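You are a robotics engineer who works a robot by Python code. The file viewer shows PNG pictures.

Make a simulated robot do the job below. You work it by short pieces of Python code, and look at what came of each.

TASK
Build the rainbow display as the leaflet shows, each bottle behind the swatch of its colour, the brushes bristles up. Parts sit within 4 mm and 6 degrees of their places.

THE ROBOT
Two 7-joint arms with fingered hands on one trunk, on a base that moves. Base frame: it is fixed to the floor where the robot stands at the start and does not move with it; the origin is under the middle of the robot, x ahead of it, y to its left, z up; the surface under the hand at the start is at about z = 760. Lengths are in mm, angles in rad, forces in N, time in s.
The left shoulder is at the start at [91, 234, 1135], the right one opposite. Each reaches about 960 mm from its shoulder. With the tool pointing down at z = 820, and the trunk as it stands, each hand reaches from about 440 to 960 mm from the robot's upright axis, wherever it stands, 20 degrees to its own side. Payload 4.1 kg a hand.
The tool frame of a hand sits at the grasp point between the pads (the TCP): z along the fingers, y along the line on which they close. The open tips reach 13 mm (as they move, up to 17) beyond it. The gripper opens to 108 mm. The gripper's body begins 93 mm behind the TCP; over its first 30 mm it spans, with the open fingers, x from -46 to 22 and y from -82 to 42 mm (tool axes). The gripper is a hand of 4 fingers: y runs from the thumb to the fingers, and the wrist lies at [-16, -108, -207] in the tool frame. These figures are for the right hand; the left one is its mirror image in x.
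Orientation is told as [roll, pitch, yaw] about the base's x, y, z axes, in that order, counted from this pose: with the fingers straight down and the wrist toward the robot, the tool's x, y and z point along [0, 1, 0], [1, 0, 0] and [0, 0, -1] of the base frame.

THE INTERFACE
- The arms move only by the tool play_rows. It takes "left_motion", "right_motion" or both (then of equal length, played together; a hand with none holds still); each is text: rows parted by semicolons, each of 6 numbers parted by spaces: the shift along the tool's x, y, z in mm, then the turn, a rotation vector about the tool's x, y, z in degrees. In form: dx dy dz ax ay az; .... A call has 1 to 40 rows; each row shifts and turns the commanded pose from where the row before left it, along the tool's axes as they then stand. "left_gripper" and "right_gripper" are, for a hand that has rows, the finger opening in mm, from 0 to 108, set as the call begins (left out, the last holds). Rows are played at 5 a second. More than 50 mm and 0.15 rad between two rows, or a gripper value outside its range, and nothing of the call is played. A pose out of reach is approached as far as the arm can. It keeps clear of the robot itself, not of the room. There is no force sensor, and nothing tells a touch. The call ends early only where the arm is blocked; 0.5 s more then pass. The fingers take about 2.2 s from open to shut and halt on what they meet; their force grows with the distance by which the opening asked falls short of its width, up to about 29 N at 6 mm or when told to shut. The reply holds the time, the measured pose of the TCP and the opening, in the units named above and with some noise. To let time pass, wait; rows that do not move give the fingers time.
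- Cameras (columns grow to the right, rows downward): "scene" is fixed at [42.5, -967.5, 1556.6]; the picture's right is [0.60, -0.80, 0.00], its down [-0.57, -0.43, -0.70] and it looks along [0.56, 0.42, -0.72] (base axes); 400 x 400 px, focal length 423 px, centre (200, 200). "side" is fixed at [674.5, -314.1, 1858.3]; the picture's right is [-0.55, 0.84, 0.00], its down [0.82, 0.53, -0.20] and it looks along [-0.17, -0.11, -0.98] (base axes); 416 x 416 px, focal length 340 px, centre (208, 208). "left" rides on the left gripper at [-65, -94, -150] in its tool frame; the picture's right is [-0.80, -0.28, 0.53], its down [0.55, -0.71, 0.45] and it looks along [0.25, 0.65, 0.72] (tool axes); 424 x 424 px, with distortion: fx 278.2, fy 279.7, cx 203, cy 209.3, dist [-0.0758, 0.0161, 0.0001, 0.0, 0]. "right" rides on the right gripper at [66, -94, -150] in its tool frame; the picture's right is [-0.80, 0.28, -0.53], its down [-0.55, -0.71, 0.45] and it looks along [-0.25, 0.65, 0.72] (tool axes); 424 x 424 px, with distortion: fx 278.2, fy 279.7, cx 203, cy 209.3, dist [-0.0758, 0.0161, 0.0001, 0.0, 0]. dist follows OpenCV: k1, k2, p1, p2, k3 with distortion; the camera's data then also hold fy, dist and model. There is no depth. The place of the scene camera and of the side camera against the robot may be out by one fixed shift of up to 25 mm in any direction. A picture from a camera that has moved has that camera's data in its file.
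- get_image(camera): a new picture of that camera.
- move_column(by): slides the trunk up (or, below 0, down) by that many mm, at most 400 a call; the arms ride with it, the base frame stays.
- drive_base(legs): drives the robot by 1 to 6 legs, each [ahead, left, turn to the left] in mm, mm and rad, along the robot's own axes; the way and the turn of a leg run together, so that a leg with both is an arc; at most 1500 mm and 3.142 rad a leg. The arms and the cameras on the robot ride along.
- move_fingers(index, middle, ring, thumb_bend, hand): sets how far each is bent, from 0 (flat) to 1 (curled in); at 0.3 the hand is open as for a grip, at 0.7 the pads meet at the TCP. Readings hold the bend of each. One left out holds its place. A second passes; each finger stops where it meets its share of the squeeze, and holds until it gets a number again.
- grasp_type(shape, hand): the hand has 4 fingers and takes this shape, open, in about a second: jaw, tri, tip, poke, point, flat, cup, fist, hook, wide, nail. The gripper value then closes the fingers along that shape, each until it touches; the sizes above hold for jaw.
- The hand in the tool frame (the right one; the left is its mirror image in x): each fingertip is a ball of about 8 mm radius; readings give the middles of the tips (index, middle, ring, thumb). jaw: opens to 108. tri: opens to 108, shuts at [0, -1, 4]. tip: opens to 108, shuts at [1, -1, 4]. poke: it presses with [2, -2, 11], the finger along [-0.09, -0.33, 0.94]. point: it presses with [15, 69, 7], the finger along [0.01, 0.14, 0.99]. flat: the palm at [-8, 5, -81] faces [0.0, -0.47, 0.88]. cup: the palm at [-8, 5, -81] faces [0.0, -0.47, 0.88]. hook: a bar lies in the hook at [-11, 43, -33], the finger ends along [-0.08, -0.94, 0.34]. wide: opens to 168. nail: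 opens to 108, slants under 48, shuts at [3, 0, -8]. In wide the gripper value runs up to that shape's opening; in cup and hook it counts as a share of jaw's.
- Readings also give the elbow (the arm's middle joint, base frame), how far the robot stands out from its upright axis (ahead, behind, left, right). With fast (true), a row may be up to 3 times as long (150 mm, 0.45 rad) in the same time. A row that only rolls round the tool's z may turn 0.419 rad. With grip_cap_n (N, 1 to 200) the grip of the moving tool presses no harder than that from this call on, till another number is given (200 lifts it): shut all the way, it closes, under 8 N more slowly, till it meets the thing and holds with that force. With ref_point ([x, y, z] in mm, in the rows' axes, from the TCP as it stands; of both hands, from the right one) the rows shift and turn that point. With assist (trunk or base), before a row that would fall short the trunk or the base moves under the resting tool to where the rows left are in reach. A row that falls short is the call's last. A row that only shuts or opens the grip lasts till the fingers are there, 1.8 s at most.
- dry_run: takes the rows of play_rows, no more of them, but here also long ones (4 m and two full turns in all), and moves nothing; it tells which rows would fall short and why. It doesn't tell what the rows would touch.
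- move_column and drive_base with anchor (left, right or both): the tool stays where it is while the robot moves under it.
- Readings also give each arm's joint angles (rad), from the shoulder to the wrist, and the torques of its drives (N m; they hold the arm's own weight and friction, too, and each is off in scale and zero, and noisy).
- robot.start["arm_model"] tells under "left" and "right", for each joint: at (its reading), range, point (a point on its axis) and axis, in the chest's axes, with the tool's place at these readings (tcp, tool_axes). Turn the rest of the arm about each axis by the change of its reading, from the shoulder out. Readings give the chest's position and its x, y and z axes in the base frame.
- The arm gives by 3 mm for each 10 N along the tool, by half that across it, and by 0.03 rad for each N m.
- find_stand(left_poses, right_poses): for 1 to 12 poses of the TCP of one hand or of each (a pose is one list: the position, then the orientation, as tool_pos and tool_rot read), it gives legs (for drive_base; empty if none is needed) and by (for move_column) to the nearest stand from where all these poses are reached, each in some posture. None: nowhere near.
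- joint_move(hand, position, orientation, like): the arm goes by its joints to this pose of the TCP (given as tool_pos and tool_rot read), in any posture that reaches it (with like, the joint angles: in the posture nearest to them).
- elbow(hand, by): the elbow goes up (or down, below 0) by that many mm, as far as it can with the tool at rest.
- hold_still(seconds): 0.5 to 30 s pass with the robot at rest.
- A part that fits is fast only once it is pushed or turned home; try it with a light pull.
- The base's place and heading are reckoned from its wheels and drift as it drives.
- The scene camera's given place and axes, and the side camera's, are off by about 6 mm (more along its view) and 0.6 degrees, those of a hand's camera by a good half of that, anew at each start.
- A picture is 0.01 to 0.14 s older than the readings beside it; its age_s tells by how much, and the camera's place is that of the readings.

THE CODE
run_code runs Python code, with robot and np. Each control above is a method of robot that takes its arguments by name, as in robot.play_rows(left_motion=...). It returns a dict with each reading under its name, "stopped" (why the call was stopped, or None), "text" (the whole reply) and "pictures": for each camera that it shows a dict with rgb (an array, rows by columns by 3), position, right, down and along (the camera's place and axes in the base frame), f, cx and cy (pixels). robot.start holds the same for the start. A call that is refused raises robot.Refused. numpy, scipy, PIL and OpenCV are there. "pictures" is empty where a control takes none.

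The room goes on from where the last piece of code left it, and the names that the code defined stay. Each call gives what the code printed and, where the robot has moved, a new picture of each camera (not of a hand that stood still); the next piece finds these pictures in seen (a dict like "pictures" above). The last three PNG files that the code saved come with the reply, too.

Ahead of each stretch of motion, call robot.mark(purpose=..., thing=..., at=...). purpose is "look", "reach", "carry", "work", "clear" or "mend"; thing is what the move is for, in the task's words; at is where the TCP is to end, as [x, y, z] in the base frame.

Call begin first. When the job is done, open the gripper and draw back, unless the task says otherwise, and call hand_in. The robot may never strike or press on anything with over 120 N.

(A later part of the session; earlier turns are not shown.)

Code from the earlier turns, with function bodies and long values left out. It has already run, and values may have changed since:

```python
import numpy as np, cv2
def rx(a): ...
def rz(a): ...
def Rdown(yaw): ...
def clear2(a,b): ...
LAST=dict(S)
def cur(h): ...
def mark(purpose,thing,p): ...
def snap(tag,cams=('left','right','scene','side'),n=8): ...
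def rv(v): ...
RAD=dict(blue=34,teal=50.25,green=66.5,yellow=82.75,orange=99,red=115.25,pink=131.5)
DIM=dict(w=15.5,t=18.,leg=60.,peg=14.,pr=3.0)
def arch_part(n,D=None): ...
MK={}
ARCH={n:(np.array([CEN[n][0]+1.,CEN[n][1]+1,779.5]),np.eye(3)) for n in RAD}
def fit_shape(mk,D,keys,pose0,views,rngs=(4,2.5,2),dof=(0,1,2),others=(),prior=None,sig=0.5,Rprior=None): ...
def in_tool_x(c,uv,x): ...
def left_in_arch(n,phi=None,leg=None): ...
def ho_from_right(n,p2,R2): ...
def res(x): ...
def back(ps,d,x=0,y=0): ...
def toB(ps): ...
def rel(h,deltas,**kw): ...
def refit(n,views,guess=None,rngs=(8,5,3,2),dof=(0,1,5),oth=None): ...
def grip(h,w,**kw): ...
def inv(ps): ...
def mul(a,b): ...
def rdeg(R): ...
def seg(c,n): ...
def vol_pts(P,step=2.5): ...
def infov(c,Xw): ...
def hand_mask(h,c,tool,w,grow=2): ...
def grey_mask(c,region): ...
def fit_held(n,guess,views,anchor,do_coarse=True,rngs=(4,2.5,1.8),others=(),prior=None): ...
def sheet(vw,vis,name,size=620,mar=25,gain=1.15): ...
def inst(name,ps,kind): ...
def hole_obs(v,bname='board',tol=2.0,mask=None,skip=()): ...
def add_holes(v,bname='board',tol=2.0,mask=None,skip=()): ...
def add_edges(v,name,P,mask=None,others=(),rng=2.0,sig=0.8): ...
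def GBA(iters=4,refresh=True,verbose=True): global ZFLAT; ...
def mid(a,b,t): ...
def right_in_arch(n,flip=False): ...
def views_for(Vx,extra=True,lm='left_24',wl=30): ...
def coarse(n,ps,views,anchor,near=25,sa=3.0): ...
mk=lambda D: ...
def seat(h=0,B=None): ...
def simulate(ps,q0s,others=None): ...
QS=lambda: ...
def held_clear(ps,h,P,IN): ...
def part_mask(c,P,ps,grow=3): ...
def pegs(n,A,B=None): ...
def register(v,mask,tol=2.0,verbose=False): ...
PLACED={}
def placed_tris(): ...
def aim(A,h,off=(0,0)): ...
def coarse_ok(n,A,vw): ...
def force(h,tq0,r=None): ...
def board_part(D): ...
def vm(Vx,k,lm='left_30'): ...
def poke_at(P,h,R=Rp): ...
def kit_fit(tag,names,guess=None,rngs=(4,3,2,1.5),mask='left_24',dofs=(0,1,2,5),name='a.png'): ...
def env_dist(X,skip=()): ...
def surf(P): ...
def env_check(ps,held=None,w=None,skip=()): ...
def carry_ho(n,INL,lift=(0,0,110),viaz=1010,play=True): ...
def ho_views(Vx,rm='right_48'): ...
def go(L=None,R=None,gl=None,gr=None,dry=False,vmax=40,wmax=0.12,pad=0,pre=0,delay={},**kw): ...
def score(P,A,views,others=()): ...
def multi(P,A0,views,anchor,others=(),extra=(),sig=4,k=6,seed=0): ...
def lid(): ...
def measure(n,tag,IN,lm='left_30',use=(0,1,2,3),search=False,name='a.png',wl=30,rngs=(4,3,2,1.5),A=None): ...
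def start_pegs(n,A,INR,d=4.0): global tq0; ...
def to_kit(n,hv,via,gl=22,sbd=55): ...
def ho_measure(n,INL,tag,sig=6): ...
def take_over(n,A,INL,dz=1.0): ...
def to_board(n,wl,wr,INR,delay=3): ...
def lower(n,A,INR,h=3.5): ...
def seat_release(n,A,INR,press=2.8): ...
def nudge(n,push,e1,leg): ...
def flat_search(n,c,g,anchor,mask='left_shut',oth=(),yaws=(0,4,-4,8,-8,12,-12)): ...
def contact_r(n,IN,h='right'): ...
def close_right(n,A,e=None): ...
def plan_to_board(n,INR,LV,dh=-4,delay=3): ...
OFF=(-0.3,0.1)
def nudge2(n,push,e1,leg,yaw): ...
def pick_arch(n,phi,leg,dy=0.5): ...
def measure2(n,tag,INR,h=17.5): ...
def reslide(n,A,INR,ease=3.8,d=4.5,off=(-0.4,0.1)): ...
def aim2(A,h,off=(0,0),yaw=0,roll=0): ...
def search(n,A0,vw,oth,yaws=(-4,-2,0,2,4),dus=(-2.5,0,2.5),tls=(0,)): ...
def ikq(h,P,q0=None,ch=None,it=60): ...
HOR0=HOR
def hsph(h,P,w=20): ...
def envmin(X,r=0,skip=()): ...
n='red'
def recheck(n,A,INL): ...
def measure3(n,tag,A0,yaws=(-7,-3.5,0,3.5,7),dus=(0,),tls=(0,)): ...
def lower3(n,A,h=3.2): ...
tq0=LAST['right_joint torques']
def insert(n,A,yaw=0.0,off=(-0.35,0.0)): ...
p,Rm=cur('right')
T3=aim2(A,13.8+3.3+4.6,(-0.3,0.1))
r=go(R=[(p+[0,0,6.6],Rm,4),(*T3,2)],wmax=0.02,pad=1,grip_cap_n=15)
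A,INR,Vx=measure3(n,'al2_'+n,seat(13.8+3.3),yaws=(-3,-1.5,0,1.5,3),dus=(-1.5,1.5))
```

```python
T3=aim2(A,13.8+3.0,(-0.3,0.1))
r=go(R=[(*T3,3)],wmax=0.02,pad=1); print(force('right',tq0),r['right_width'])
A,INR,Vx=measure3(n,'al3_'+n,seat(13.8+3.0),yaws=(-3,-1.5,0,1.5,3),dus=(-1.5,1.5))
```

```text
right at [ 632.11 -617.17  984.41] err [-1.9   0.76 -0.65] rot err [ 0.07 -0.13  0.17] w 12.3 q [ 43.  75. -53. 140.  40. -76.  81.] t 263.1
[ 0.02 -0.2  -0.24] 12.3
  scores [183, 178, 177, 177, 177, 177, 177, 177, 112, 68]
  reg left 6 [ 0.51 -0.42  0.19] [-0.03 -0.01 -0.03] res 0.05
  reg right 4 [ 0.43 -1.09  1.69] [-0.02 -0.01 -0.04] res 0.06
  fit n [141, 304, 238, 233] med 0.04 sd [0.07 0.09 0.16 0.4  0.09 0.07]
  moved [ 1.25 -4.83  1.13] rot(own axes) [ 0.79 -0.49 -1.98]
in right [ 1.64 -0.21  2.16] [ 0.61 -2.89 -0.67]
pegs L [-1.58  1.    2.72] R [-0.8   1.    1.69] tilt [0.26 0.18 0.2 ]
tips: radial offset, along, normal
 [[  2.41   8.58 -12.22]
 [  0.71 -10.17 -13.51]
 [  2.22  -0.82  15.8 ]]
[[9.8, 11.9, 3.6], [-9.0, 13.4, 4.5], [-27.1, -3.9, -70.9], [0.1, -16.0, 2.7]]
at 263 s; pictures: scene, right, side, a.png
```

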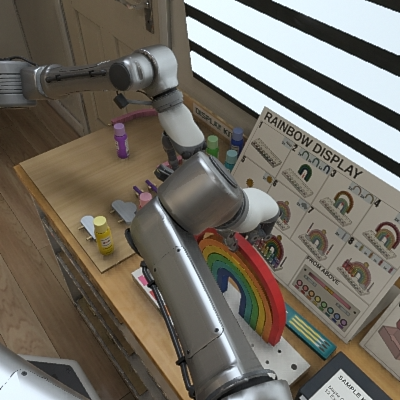

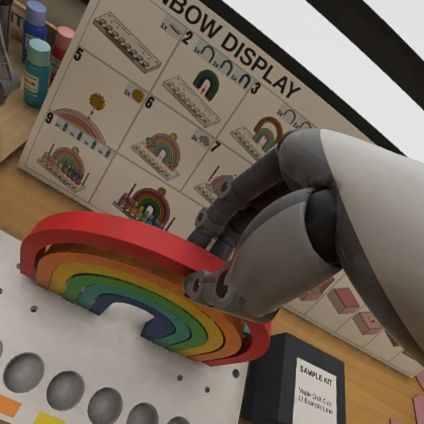

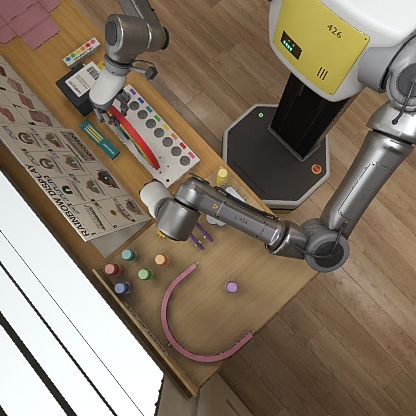

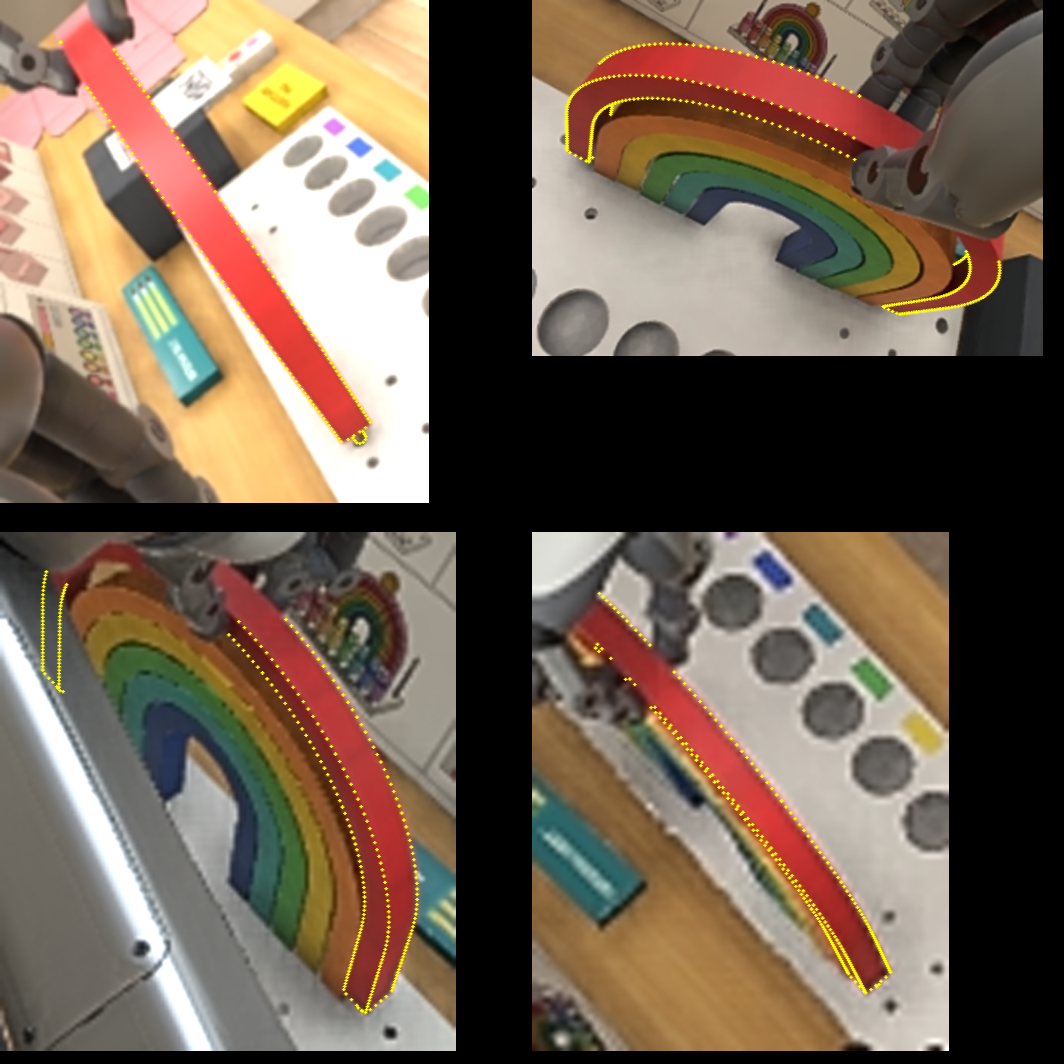

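```python
def insert(n,A,yaw=0.0,off=(-0.45,0.05),h1=2.7):
    T1=aim2(A,13.8+h1,off,yaw=yaw); T2=aim2(A,13.8-3.0,off,yaw=yaw); mark('work',n+' arch',aim(A,1,OFF)[0])
    r=go(R=[(*T1,1.0),(*T2,2.2)],wmax=0.03,pad=1); print(force('right',tq0))
    return measure3(n,'ins_'+n,seat(13.8-1.0),yaws=(-1.5,0,1.5),dus=(-1.5,1.5))
A,INR,Vx=insert(n,A)
if max(o[2] for o in pegs(n,A))<-1.5: A=seat_release(n,A,INR,press=2.2)
```

```text
right at [ 631.66 -617.51  979.42] err [-0.6  -0.26  0.21] rot err [-0.09  0.01  0.26] w 12.3 q [ 43.  74. -54. 140.  38. -77.  81.] t 264.8
[0.02 0.23 0.34]
  scores [167, 166, 166, 166, 166, 163]
  reg left 6 [ 0.57 -0.27  0.18] [-0.03 -0.01 -0.03] res 0.05
  reg right 4 [ 0.96 -0.08  1.56] [ 0.   -0.01 -0.08] res 0.06
  fit n [138, 296, 233, 228] med 0.06 sd [0.08 0.09 0.17 0.42 0.1  0.07]
  moved [0.74 1.78 1.86] rot(own axes) [-0.    0.07  0.86]
in right [ 1.4  -0.44  1.96] [ 0.51 -2.82 -0.52]
pegs L [-0.6   0.53 -2.74] R [-0.34  0.53 -2.73] tilt [-0.   -0.08  0.06]
tips: radial offset, along, normal
 [[  2.22   8.86 -12.43]
 [  0.5   -9.89 -13.77]
 [  2.07  -0.61  15.56]]
[[9.8, 11.9, 3.6], [-9.0, 13.4, 4.5], [-27.1, -3.9, -70.9], [0.1, -16.0, 2.7]]
pegs L [-0.6   0.53 -2.74] R [-0.34  0.53 -2.73] tilt [-0.   -0.08  0.06]
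right at [ 633.24 -617.5   971.08] err [1.14 0.44 4.02] rot err [ 0.12 -0.19 -0.04] w 12.4 q [ 42.  74. -54. 140.  37. -76.  81.] t 266.5
[ 1.9  -0.39  2.73]
  reg left 5 [ 0.51 -0.37  0.13] [-0.03 -0.01 -0.03] res 0.07
  reg right 4 [-0.41 -0.9   0.4 ] [-0.01  0.02 -0.02] res 0.06
  fit n [133, 290, 229, 231] med 0.07 sd [0.08 0.09 0.18 0.44 0.1  0.07]
  moved [-0.44  0.42  0.97] rot(own axes) [ 0.07 -0.16  0.41]
in right [ 2.12 -0.36  1.59] [ 0.51 -3.34 -0.57]
pegs L [ -0.05  -0.94 -12.65] R [  0.21  -0.93 -11.01] tilt [-0.41 -0.16  0.07]
pegs L [ -0.05  -0.94 -12.65] R [  0.21  -0.93 -11.01] tilt [-0.41 -0.16  0.07]
NOT SEATED
at 266 s; pictures: scene, right, side, a.png
```

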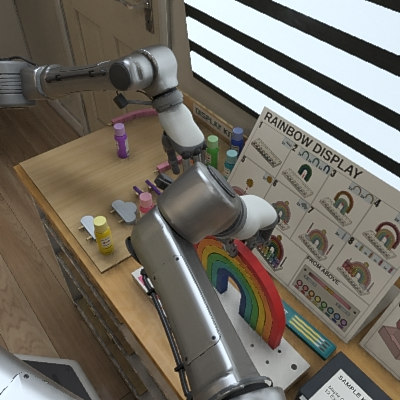

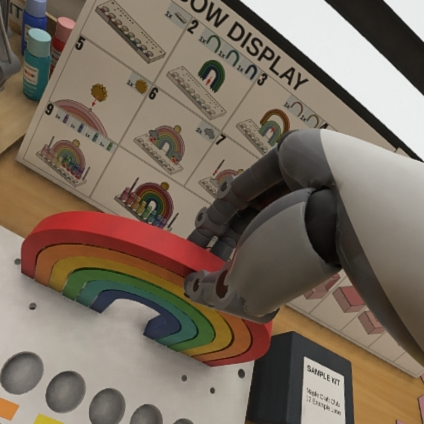

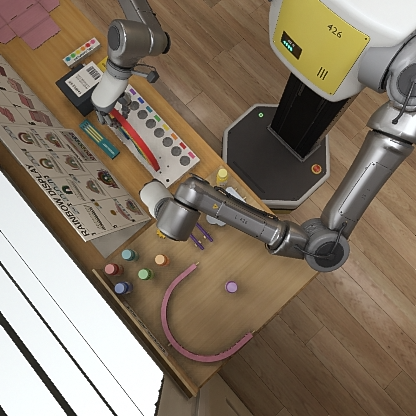

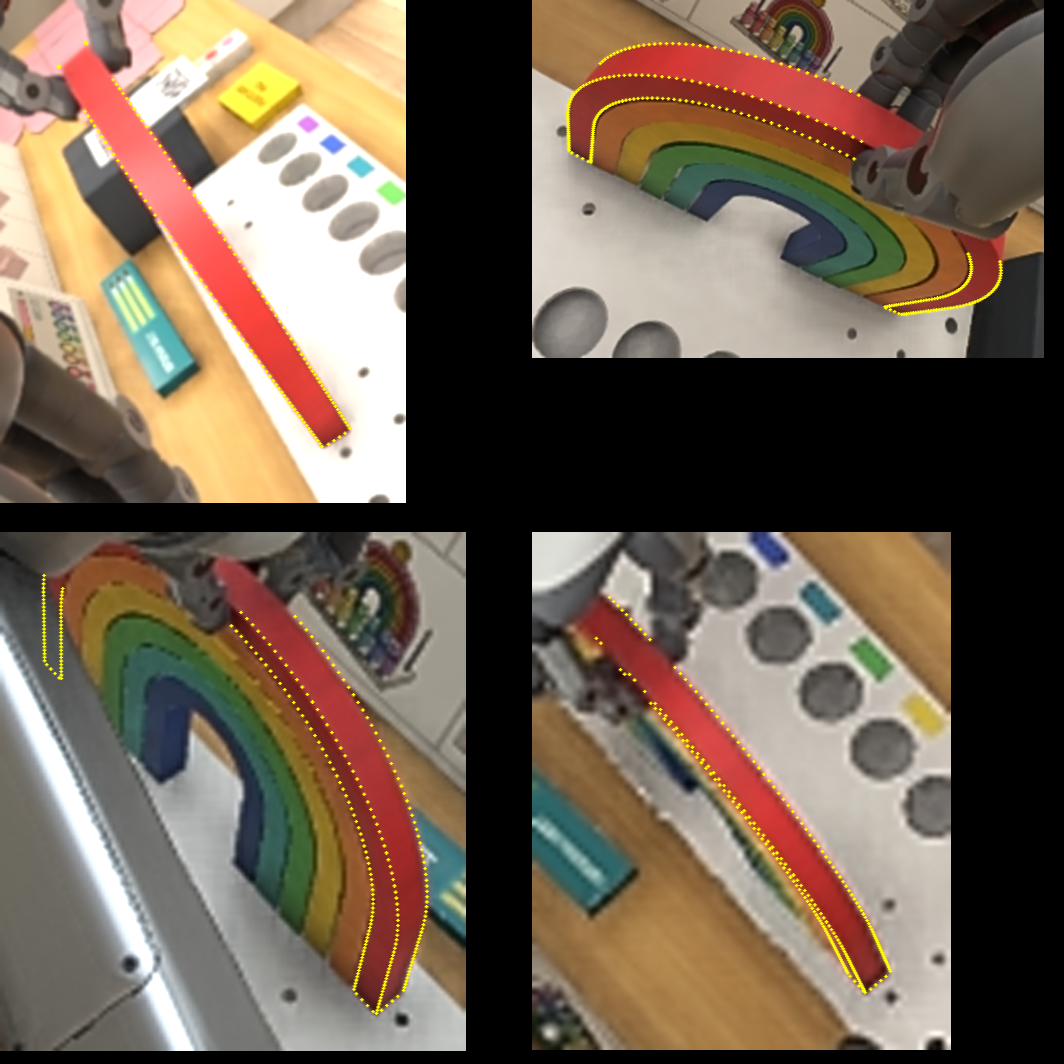

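```python
p,Rm=cur('right'); piv=A[0]+A[1]@[-DIM['leg'],RAD[n],0]; Rr=rx(0.3)
T=(piv+Rr@(p-piv)+[0,0,-1.0],Rr@Rm)
r=go(R=[(*T,2)],wmax=0.02,pad=1); print(force('right',tq0))
A,IN2,Vx=measure(n,'seat2_'+n,INR,A=seat(1))
def release(n,A):
    p,Rm=cur('right'); mark('clear',n+' arch',p+[0,0,32])
    r=rel('right',[(0,0,0.8),(0,0,0),(0,0,0),(0,0,2),(0,0,10),(0,0,14),(0,0,6),(0,0,0)],right_gripper=48)
    MK['right_shut']=MK['right_48']
    try: A,_,Vx=measure(n,'done_'+n,None,A=A)
    finally: MK['right_shut']=MK['right_shut0']
    PLACED[n]=(arch_part(n),A); return A
if max(o[2] for o in pegs(n,A))<-11.2: A=release(n,A)
```

```text
right at [ 633.65 -617.41  970.14] err [0.41 1.04 0.66] rot err [-0.01  0.09 -0.18] w 13.1 q [ 41.  74. -54. 139.  37. -75.  81.] t 267.6
[1.27 1.   9.52]
  reg left 5 [ 0.6  -0.36  0.16] [-0.03 -0.01 -0.03] res 0.07
  reg right 4 [ 0.13 -1.02  0.5 ] [-0.01  0.   -0.05] res 0.07
  fit n [138, 288, 230, 237] med 0.08 sd [0.08 0.09 0.18 0.43 0.11 0.08]
  moved [0.28 0.26 0.73] rot(own axes) [0.1  0.09 0.34]
in right [ 2.   -0.58  0.99] [ 0.69 -3.57 -0.8 ]
pegs L [ -0.21  -0.88 -12.75] R [  0.18  -0.87 -11.39] tilt [-0.34  0.09  0.1 ]
pegs L [ -0.21  -0.88 -12.75] R [  0.18  -0.87 -11.39] tilt [-0.34  0.09  0.1 ]
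right at [ 632.89 -619.51  998.99] w 47.1 tips [[8.7, 31.0, 3.8], [-9.9, 30.6, 4.1], [-26.8, -8.2, -59.4], [-2.9, -32.2, 2.9]] tq [15.74, 9.34, 9.77, 0.34, -2.15, 0.33, -0.18] t 270.6
  reg left 5 [ 0.53 -0.34  0.17] [-0.04 -0.01 -0.03] res 0.08
  reg right 4 [-0.24 -0.47  1.63] [-0.02  0.01 -0.03] res 0.04
  fit n [165, 302, 298, 259] med 0.08 sd [0.09 0.11 0.18 0.49 0.09 0.08]
  moved [-0.37 -0.44  0.67] rot(own axes) [-0.01 -0.15 -0.14]
in right [ 1.4  -0.12 30.32] [ 0.46 -3.54 -0.88]
pegs L [ -0.07  -0.85 -11.8 ] R [  0.29  -0.85 -11.  ] tilt [-0.2  -0.06  0.09]
at 271 s; pictures: scene, right, side, a.png
```

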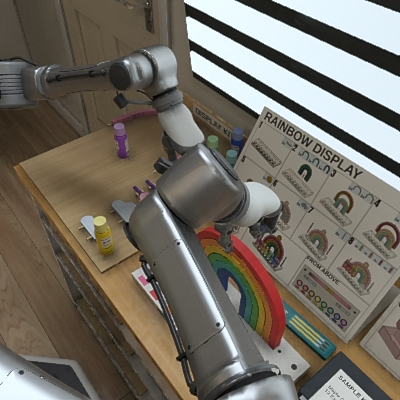

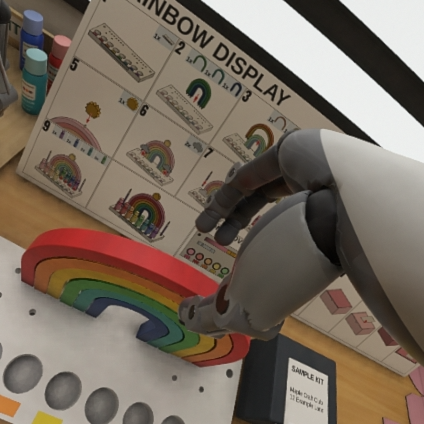

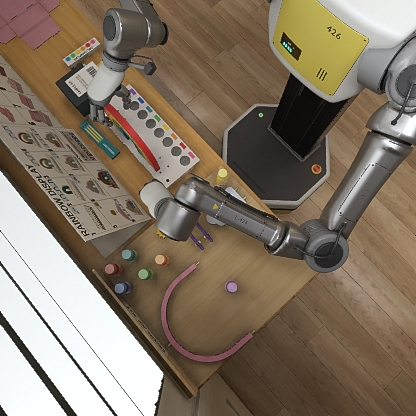

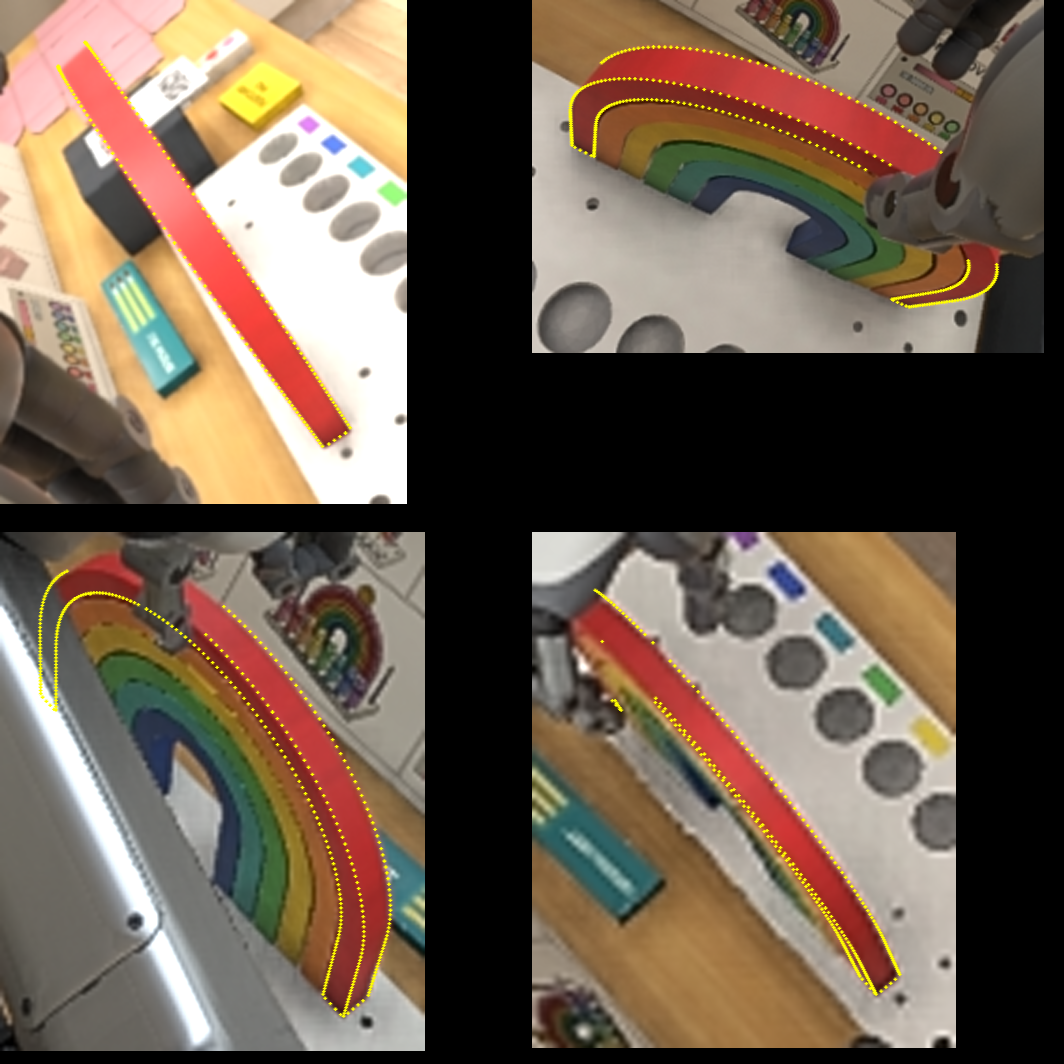

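```python
n='pink'; phi=-47; HOR=(np.array([690,-540,1180.]),HOR0[1])
G=mul(ARCH[n],left_in_arch(n,phi,0)); hv=(G[0]+[0,0,38],G[1])
via=[(np.array([770,-260,930.]),Rdown(-72)),(np.array([872,-168,895.]),Rdown(-52))]
sb=back(HOR,60); pr=cur('right'); m=mid(pr,sb,0.3); m[0][2]=max(m[0][2],pr[0][2]+50)
ps=go(L=via+[(*hv,25)],R=[m,sb],dry=True); simulate(ps,QS()); env_check(ps,w={'left':30,'right':48})
for z in(1130,1160,1190,1220):
    print(z,[np.round(np.degrees(x)) if i==0 else round(float(x),2) for i,x in enumerate(ikq('right',(np.array([633,-617,z]),Rdown(0))))])
```

```text
12 rows; every row is in reach
arm-arm clearance [195, 222, 258, 296, 334, 348, 347, 347, 346, 346, 346, 346]
 env left hand (30, 'b_orange', 5) held (1000000000.0,)
 env right hand (23, 'p_red', 0) held (1000000000.0,)
1130 [array([ 76.,  84., -63., 141.,  67., -78.,  79.]), 0.0, 0.06]
1160 [array([ 82.,  85., -63., 139.,  72., -79.,  78.]), 0.0, 0.08]
1190 [array([ 88.,  85., -64., 138.,  77., -80.,  76.]), 0.0, 0.11]
1220 [array([ 93.,  86., -65., 135.,  82., -80.,  74.]), 0.0, 0.15]
at 271 s; pictures: scene, side
```

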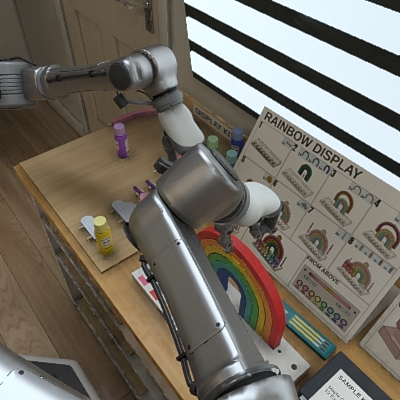

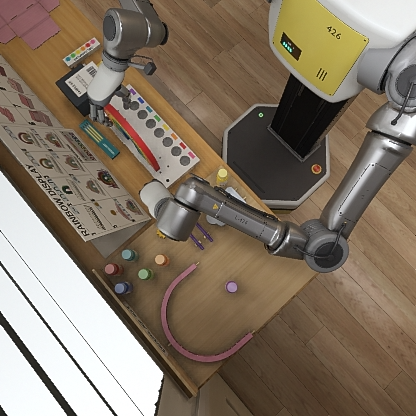

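```python
_=go(L=via+[(*hv,25),G],dry=True)
to_kit(n,hv,via,gl=30,sbd=60)
Vx,c=kit_fit('hv_pink',['pink'],rngs=(8,5,3,2,1.5),mask='left_30')
```

```text
13 rows; every row is in reach
12 rows; every row is in reach
arm-arm clearance [195, 222, 258, 296, 334, 348, 347, 347, 346, 346, 346, 346]
 env left hand (30, 'b_orange', 5) held (1000000000.0,)
 env right hand (23, 'p_red', 0) held (1000000000.0,)
left at [ 904.2  -159.12  819.45] err [ 3.04 -3.31 -1.76] rot err [ 0.05  0.28 -0.07] w 31.9 q [ 56.  28. -39.  54.  69. -58. -28.] t 274.1
right at [ 701.26 -579.27 1221.74] err [-0.42  1.51 -0.68] rot err [-0.41  0.11  0.01] w 47.3 q [ 74.  70. -37. 110. 100. -95. 110.] t 274.1
[[-9.0, 21.6, 3.8], [9.3, 22.5, 3.8], [27.9, -7.9, -60.2], [0.6, -23.5, 2.4]]
  fit n [163] med 0.11 sd [0.48 0.13 0.63 0.32]
pink [813.67 -56.72 777.21] [ 2.1   2.82 -0.98] -0.11125833561387162
at 274 s; pictures: scene, right, left, side, a.png
```

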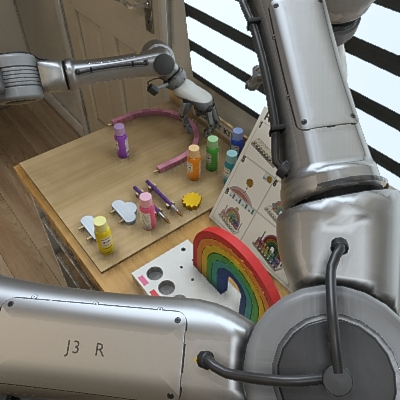

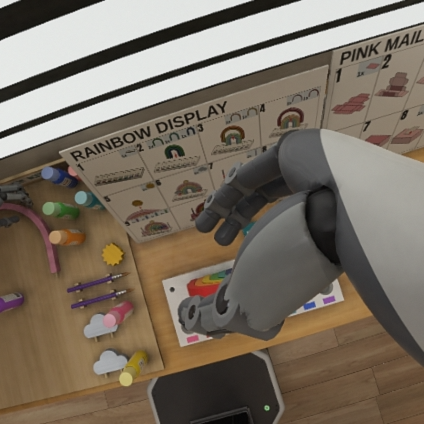

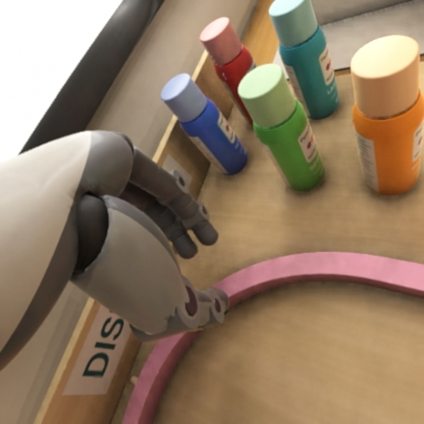

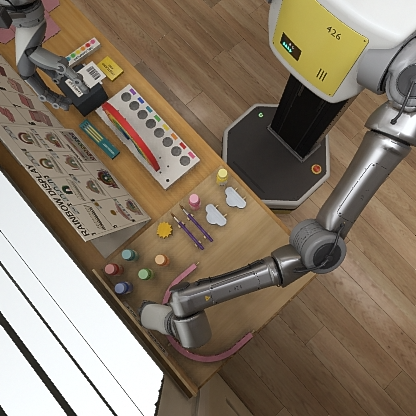

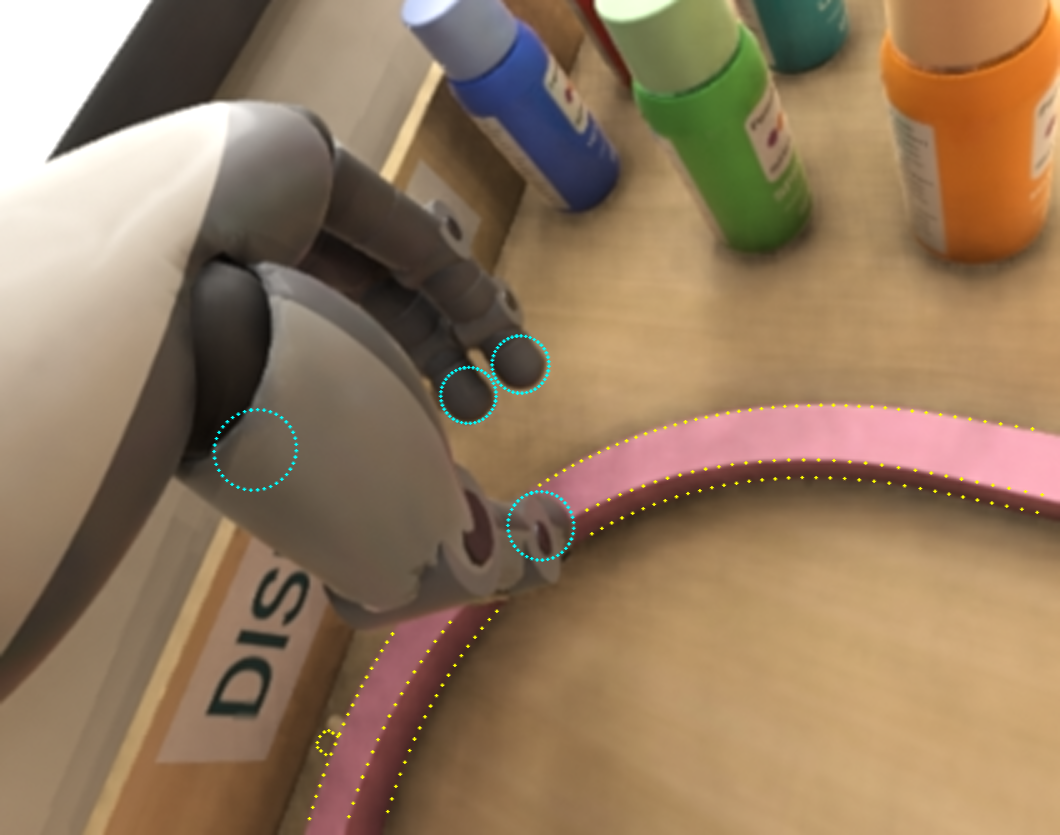

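```python
INL=pick_arch(n,phi,0,dy=0.6); print(LAST['left_fingertips'])
Apink=ARCH.pop(n)
wp=carry_ho(n,INL,lift=(-20,0,150),viaz=1080)
```

```text
left at [ 902.07 -150.95  781.85] err [-0.68  1.68 -0.38] rot err [ 0.16 -0.3  -0.1 ] w 31.9 q [ 55.  26. -38.  48.  70. -54. -34.] t 275.6
[[-9.0, 21.6, 3.8], [9.3, 22.5, 3.8], [27.9, -7.9, -60.2], [0.6, -23.5, 2.4]]
left w 7.9 tips [[-5.4, 11.2, 4.2], [11.6, 9.6, 4.2], [27.2, -6.9, -65.4], [0.0, -14.1, 3.1]] at [ 901.96 -150.94  781.79] t 277.3
  scores [49, 46, 17, 11, 9] [801.67 -63.21 778.04] [0.   0.   3.44]
  fit n [148, 509, 482] med 0.1 sd [0.15 0.1  0.18 0.17 0.18 0.13]
  moved [ 0.91 -0.01 -0.67] rot(own axes) [-0.12  0.11  0.03]
grasp point in left [-4.97 -0.65 -0.61] [ 0.07 -0.46 -3.71]
[[-5.4, 11.2, 4.2], [11.6, 9.6, 4.2], [27.2, -6.9, -65.4], [0.0, -14.1, 3.1]]
20 rows; every row is in reach
arm-arm clearance [347, 347, 347, 347, 347, 347, 347, 347, 331, 294, 258, 222, 188, 157, 127, 95, 74, 69, 72, 74]
 env left hand (55, 'b_green', 1) held (43, 'b_orange', 2)
held: clearance, lowest z [(549, 777), (530, 803), (508, 835), (486, 867), (466, 895), (446, 916), (423, 931), (394, 943), (365, 954), (334, 964), (302, 974), (270, 982), (237, 986), (204, 987), (172, 985), (140, 982), (108, 981), (69, 981), (40, 981), (33, 982)]
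at 277 s; pictures: scene, left, side, a.png
```

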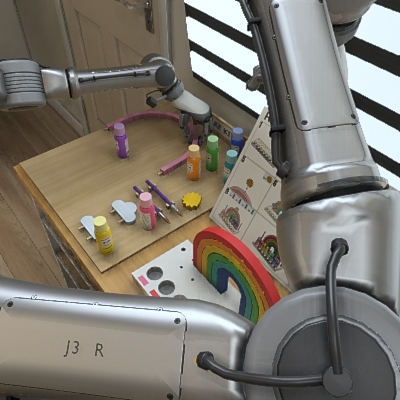

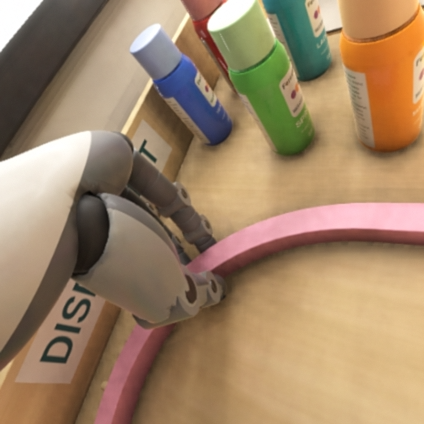

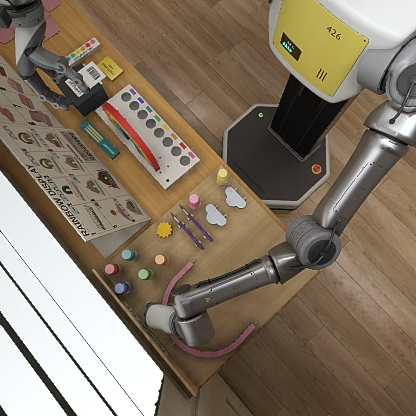

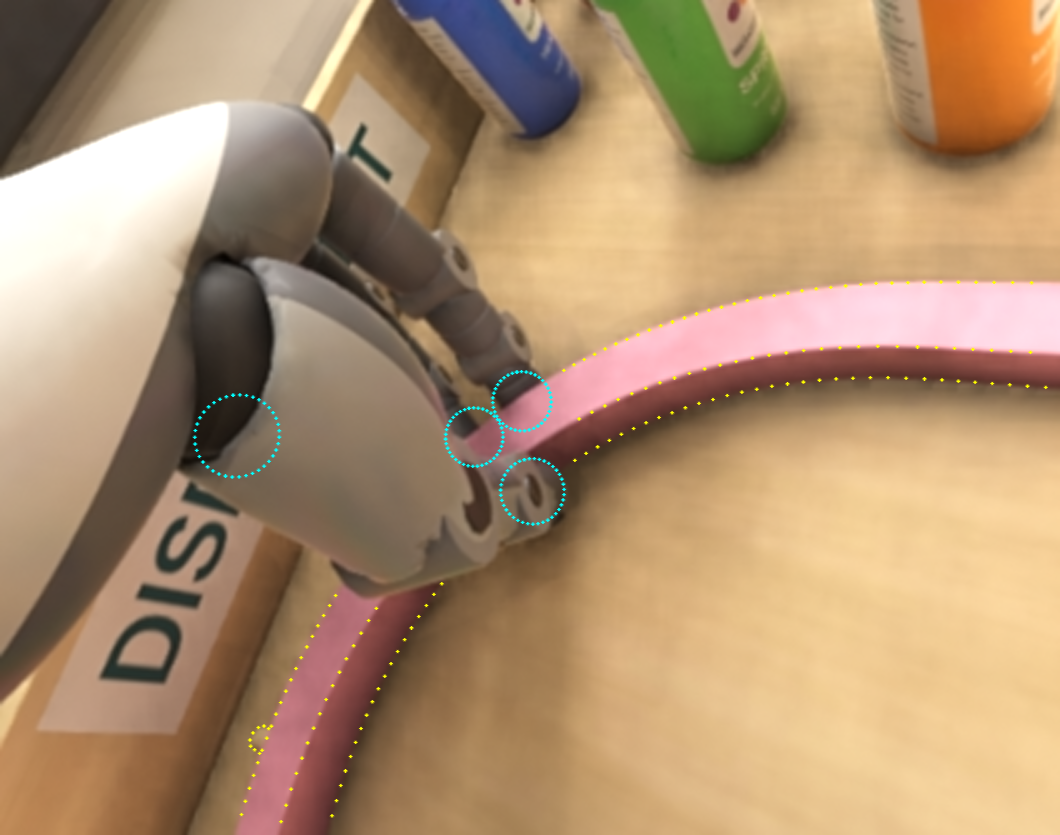

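```python
mark('carry','pink arch',wp[-1][0]); go(L=wp,pad=1); A,INL,Vx=ho_measure(n,INL,'ho_pink'); print(LAST['left_fingertips'])
```

```text
left at [ 610.14 -569.15 1120.31] err [-0.76 -3.73  0.33] rot err [-0.11  0.51  0.22] w 6.0 q [ 61.  18. -53. 124.  39. -59. -24.] t 282.1
  scores [160, 47, 46, 44, 41, 38, 32]
  fit n [155, 330, 399, 441] med 0.09 sd [0.09 0.13 0.14 0.15 0.11 0.14]
  moved [ 0.02 -0.04 -0.05] rot(own axes) [0.05 0.   0.01]
droop [-4.8   5.01 -1.03]
apex in right [-2.76 11.52 57.31] [5.54 0.92 5.08]
[[-14.6, 6.7, 2.8], [13.1, 9.2, 3.7], [26.5, -5.0, -71.0], [0.6, -15.6, 2.7]]
at 282 s; pictures: scene, left, side, a.png
```

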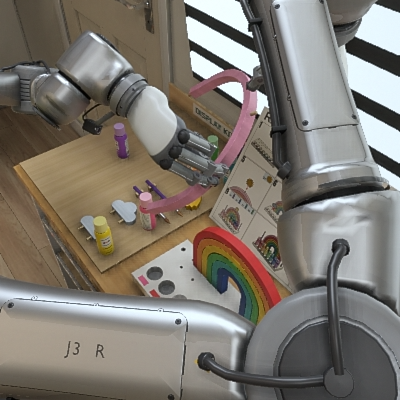

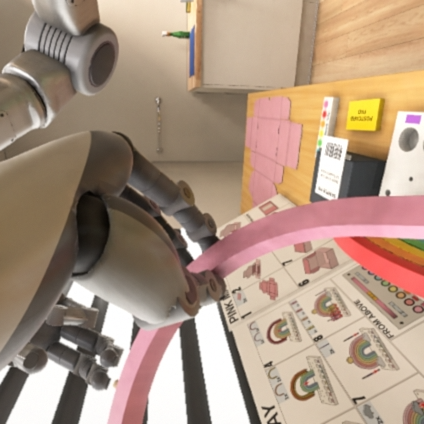

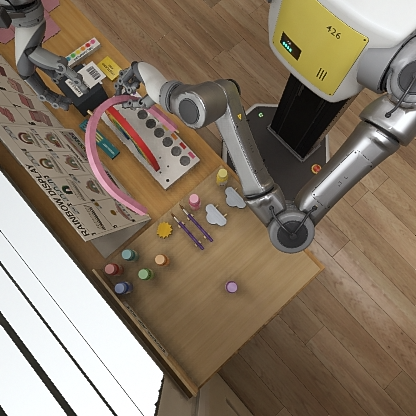

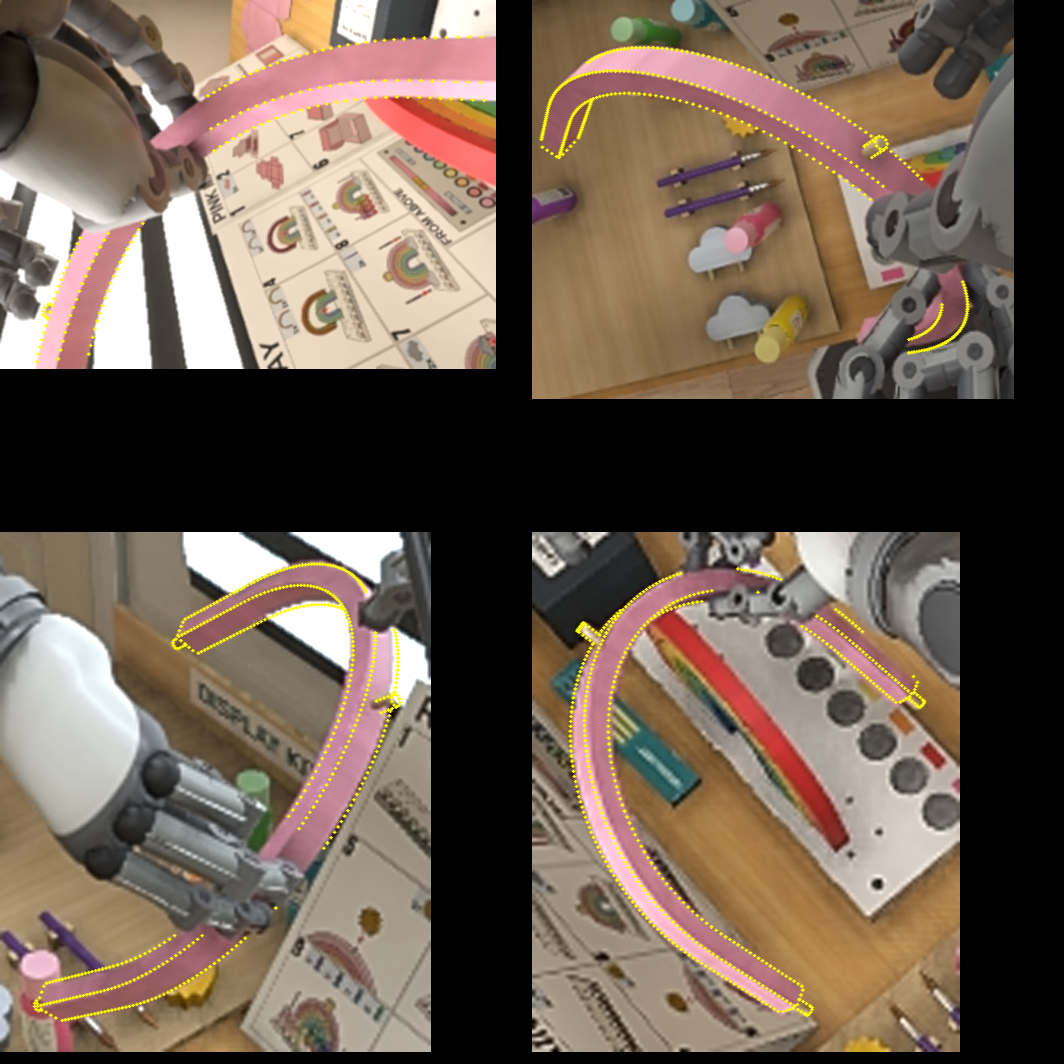

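```python
Vpink=Vx; Apink_ho=A
G=mul(A,right_in_arch(n)); G=(G[0]+G[1]@[0,1.5,1.5],G[1])
print('hands',clear2(hsph('left',cur('left'),10),hsph('right',G,40)))
wp=[(back(G,28)[0],G[1],25),(*G,15)]
go(R=wp,dry=True); mark('reach',n+' arch',G[0])
r=go(R=wp,gr=36,pad=1)
A,e=recheck(n,A,INL); print(LAST['left_fingertips']); contact_r(n,mul(e,inv(right_in_arch(n))))
```

```text
hands 55.39962748381832
5 rows; every row is in reach
right at [ 696.65 -547.43 1170.92] err [ 0.27  0.43 -0.44] rot err [ 0.27 -0.04  0.02] w 36.6 q [ 69.  67. -39. 111. 101. -92. 116.] t 283.8
  scores [134, 134, 134, 108, 83, 83, 39, 30, 30]
  fit n [106, 318, 265, 407] med 0.09 sd [0.08 0.14 0.14 0.12 0.09 0.1 ]
  moved [-0.04  0.02 -0.04] rot(own axes) [ 0.01  0.04 -0.02]
crept [ 0.72 -2.05  2.21]
apex in right [ 1.83 -3.36 -1.01] [-2.51 -2.32 -0.94]
[[-7.3, 10.1, 3.1], [8.2, 9.1, 3.8], [26.5, -5.0, -71.0], [-0.1, -14.6, 2.4]]
tips: radial offset, along, normal
 [[ -2.51   6.91 -28.54]
 [ -2.74 -10.67 -27.84]
 [ -1.08  -2.66  23.8 ]]
at 284 s; pictures: scene, right, side, a.png
```

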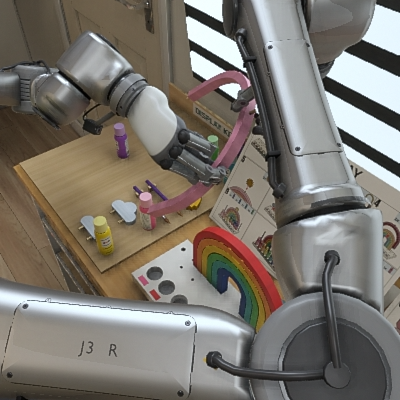

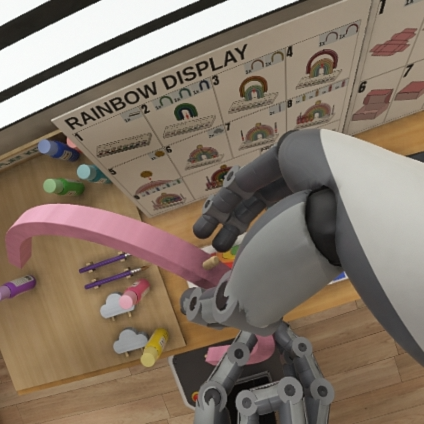

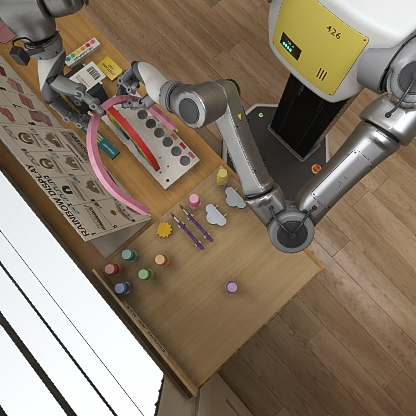

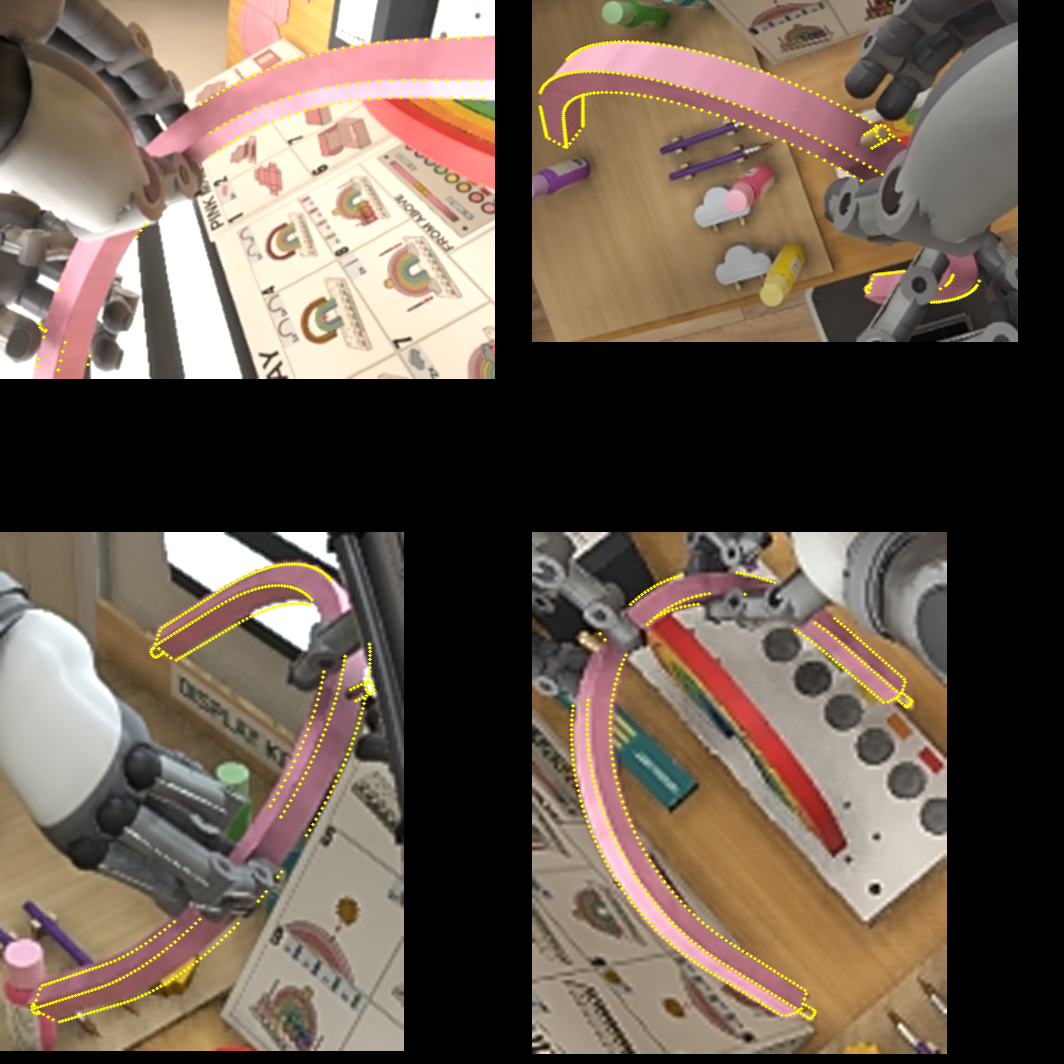

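```python
A,INR=close_right(n,A,(np.array([1.3,-2.6,-0.2]),e[1])); print(LAST['right_fingertips'],LAST['left_fingertips'])
LV=(np.array([690,-360,928.]),Rdown(-90))
wl,wr=plan_to_board(n,INR,LV,dh=-10,delay=4)
```

```text
15.2
  fit n [43, 128, 237, 297] med 0.09 sd [0.17 0.23 0.3  0.46 0.3  0.49]
  moved [-0.97 -0.77 -3.62] rot(own axes) [ 0.99  1.02 -1.34]
in right [-2.34  0.54  1.77] [-1.37 -1.08 -2.  ]
tips: radial offset, along, normal
 [[  0.6   11.75 -12.89]
 [  0.9   -6.98 -12.86]
 [  2.     3.78  17.46]]
[[9.3, 13.1, 4.6], [-9.4, 13.7, 3.6], [-26.8, -8.2, -59.4], [0.3, -17.0, 3.3]] [[-10.1, 10.0, 4.4], [10.4, 10.7, 4.5], [26.5, -5.0, -71.0], [-0.7, -14.9, 2.4]]
20 rows; every row is in reach
arm-arm clearance [58, 58, 58, 60, 64, 73, 79, 78, 78, 99, 128, 167, 200, 224, 234, 239, 244, 245, 241, 240]
 env left hand (66, 'b_pink', 19) held (1000000000.0,)
 env right hand (168, 'p_red', 6) held (44, 'p_red', 14)
held: clearance, lowest z [(4, 986), (4, 986), (4, 986), (4, 986), (6, 986), (15, 986), (27, 986), (34, 986), (48, 984), (93, 984), (96, 986), (75, 989), (43, 990), (31, 990), (38, 988), (51, 989), (68, 991), (80, 985), (82, 968), (83, 962)]
at 285 s; pictures: scene, right, side, a.png
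```

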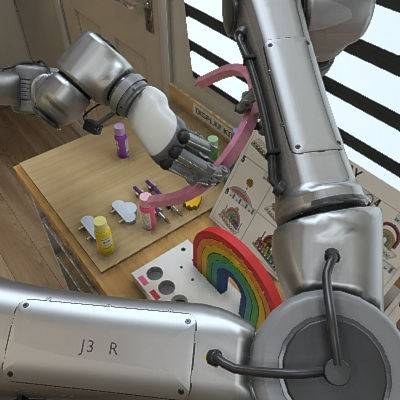

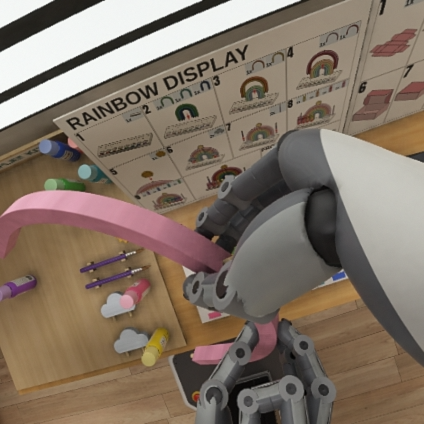

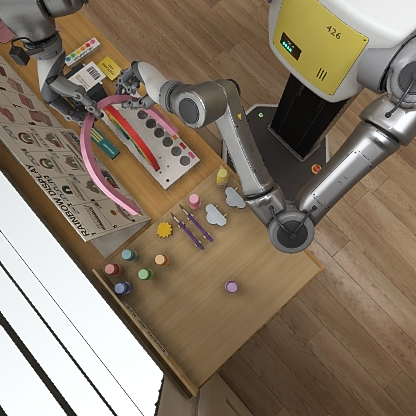

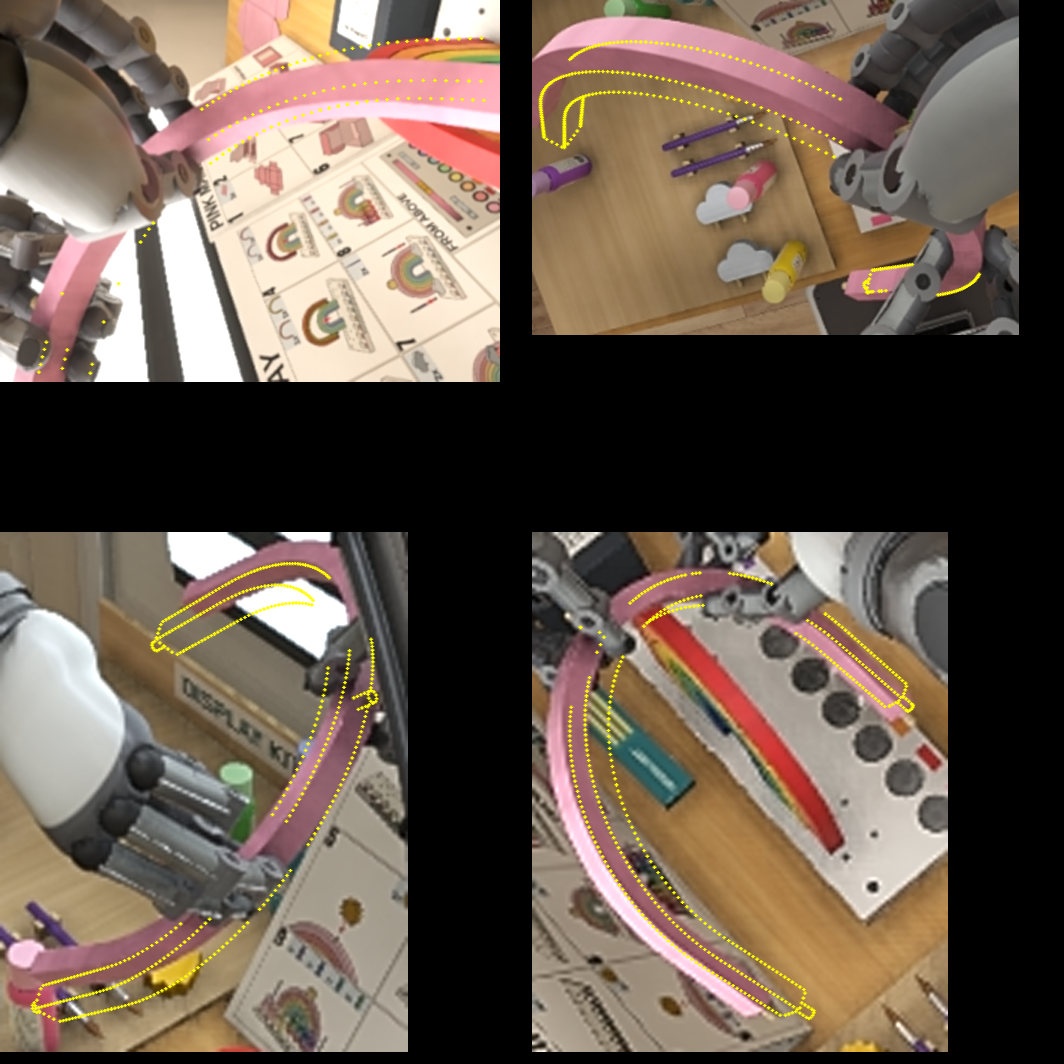

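```python
def refit_both(n,A,INL,rm='right_shut'):
    Vx=snap('rb_'+n); vw=ho_views(Vx,rm); an=inv(INL)[0]; P=arch_part(n)
    A0=mul(vw[0][0]['tool'],INL); ex=[A]
    for g in(A,A0):
        try: ex.append(coarse(n,g,vw[:2],an,sa=1.5))
        except Exception as e_: print(e_)
    a=np.array(an); aw=A0[0]+A0[1]@a
    for yw in(-12,-8,-4,4): R=A[1]@rz(yw); ex.append((aw-R@a,R))
    A1=multi(P,A0,vw[:2],an,extra=ex,sig=5,k=6)
    A1,vis=fit_held(n,A1,vw,an,do_coarse=False,rngs=(4,3,2,1.5)); sheet(vw,vis,'a.png',size=520)
    print('turned',rdeg(A[1].T@A1[1]))
    INR=mul(inv(vw[1][0]['tool']),A1); e=mul(INR,right_in_arch(n)); print('in right',e[0],rdeg(e[1])); contact_r(n,INR); return A1,INR,e
A,INR,e=refit_both(n,A,INL)
```

```text
scores [106, 106, 106, 106, 55, 52, 41, 33, 30, 27, 26, 23, 21, 20]
  fit n [102, 250, 299, 392] med 0.08 sd [0.08 0.14 0.2  0.2  0.14 0.2 ]
  moved [-0.01 -0.07  0.02] rot(own axes) [ 0.05  0.06 -0.05]
turned [-0.79  1.31 -6.57]
in right [ -8.12  -0.5  -10.52] [ 0.05  5.47 -1.28]
tips: radial offset, along, normal
 [[-12.59  16.09 -13.98]
 [-10.88  -2.44 -14.16]
 [-11.33   7.93  16.31]]
at 285 s; pictures: a.png
```

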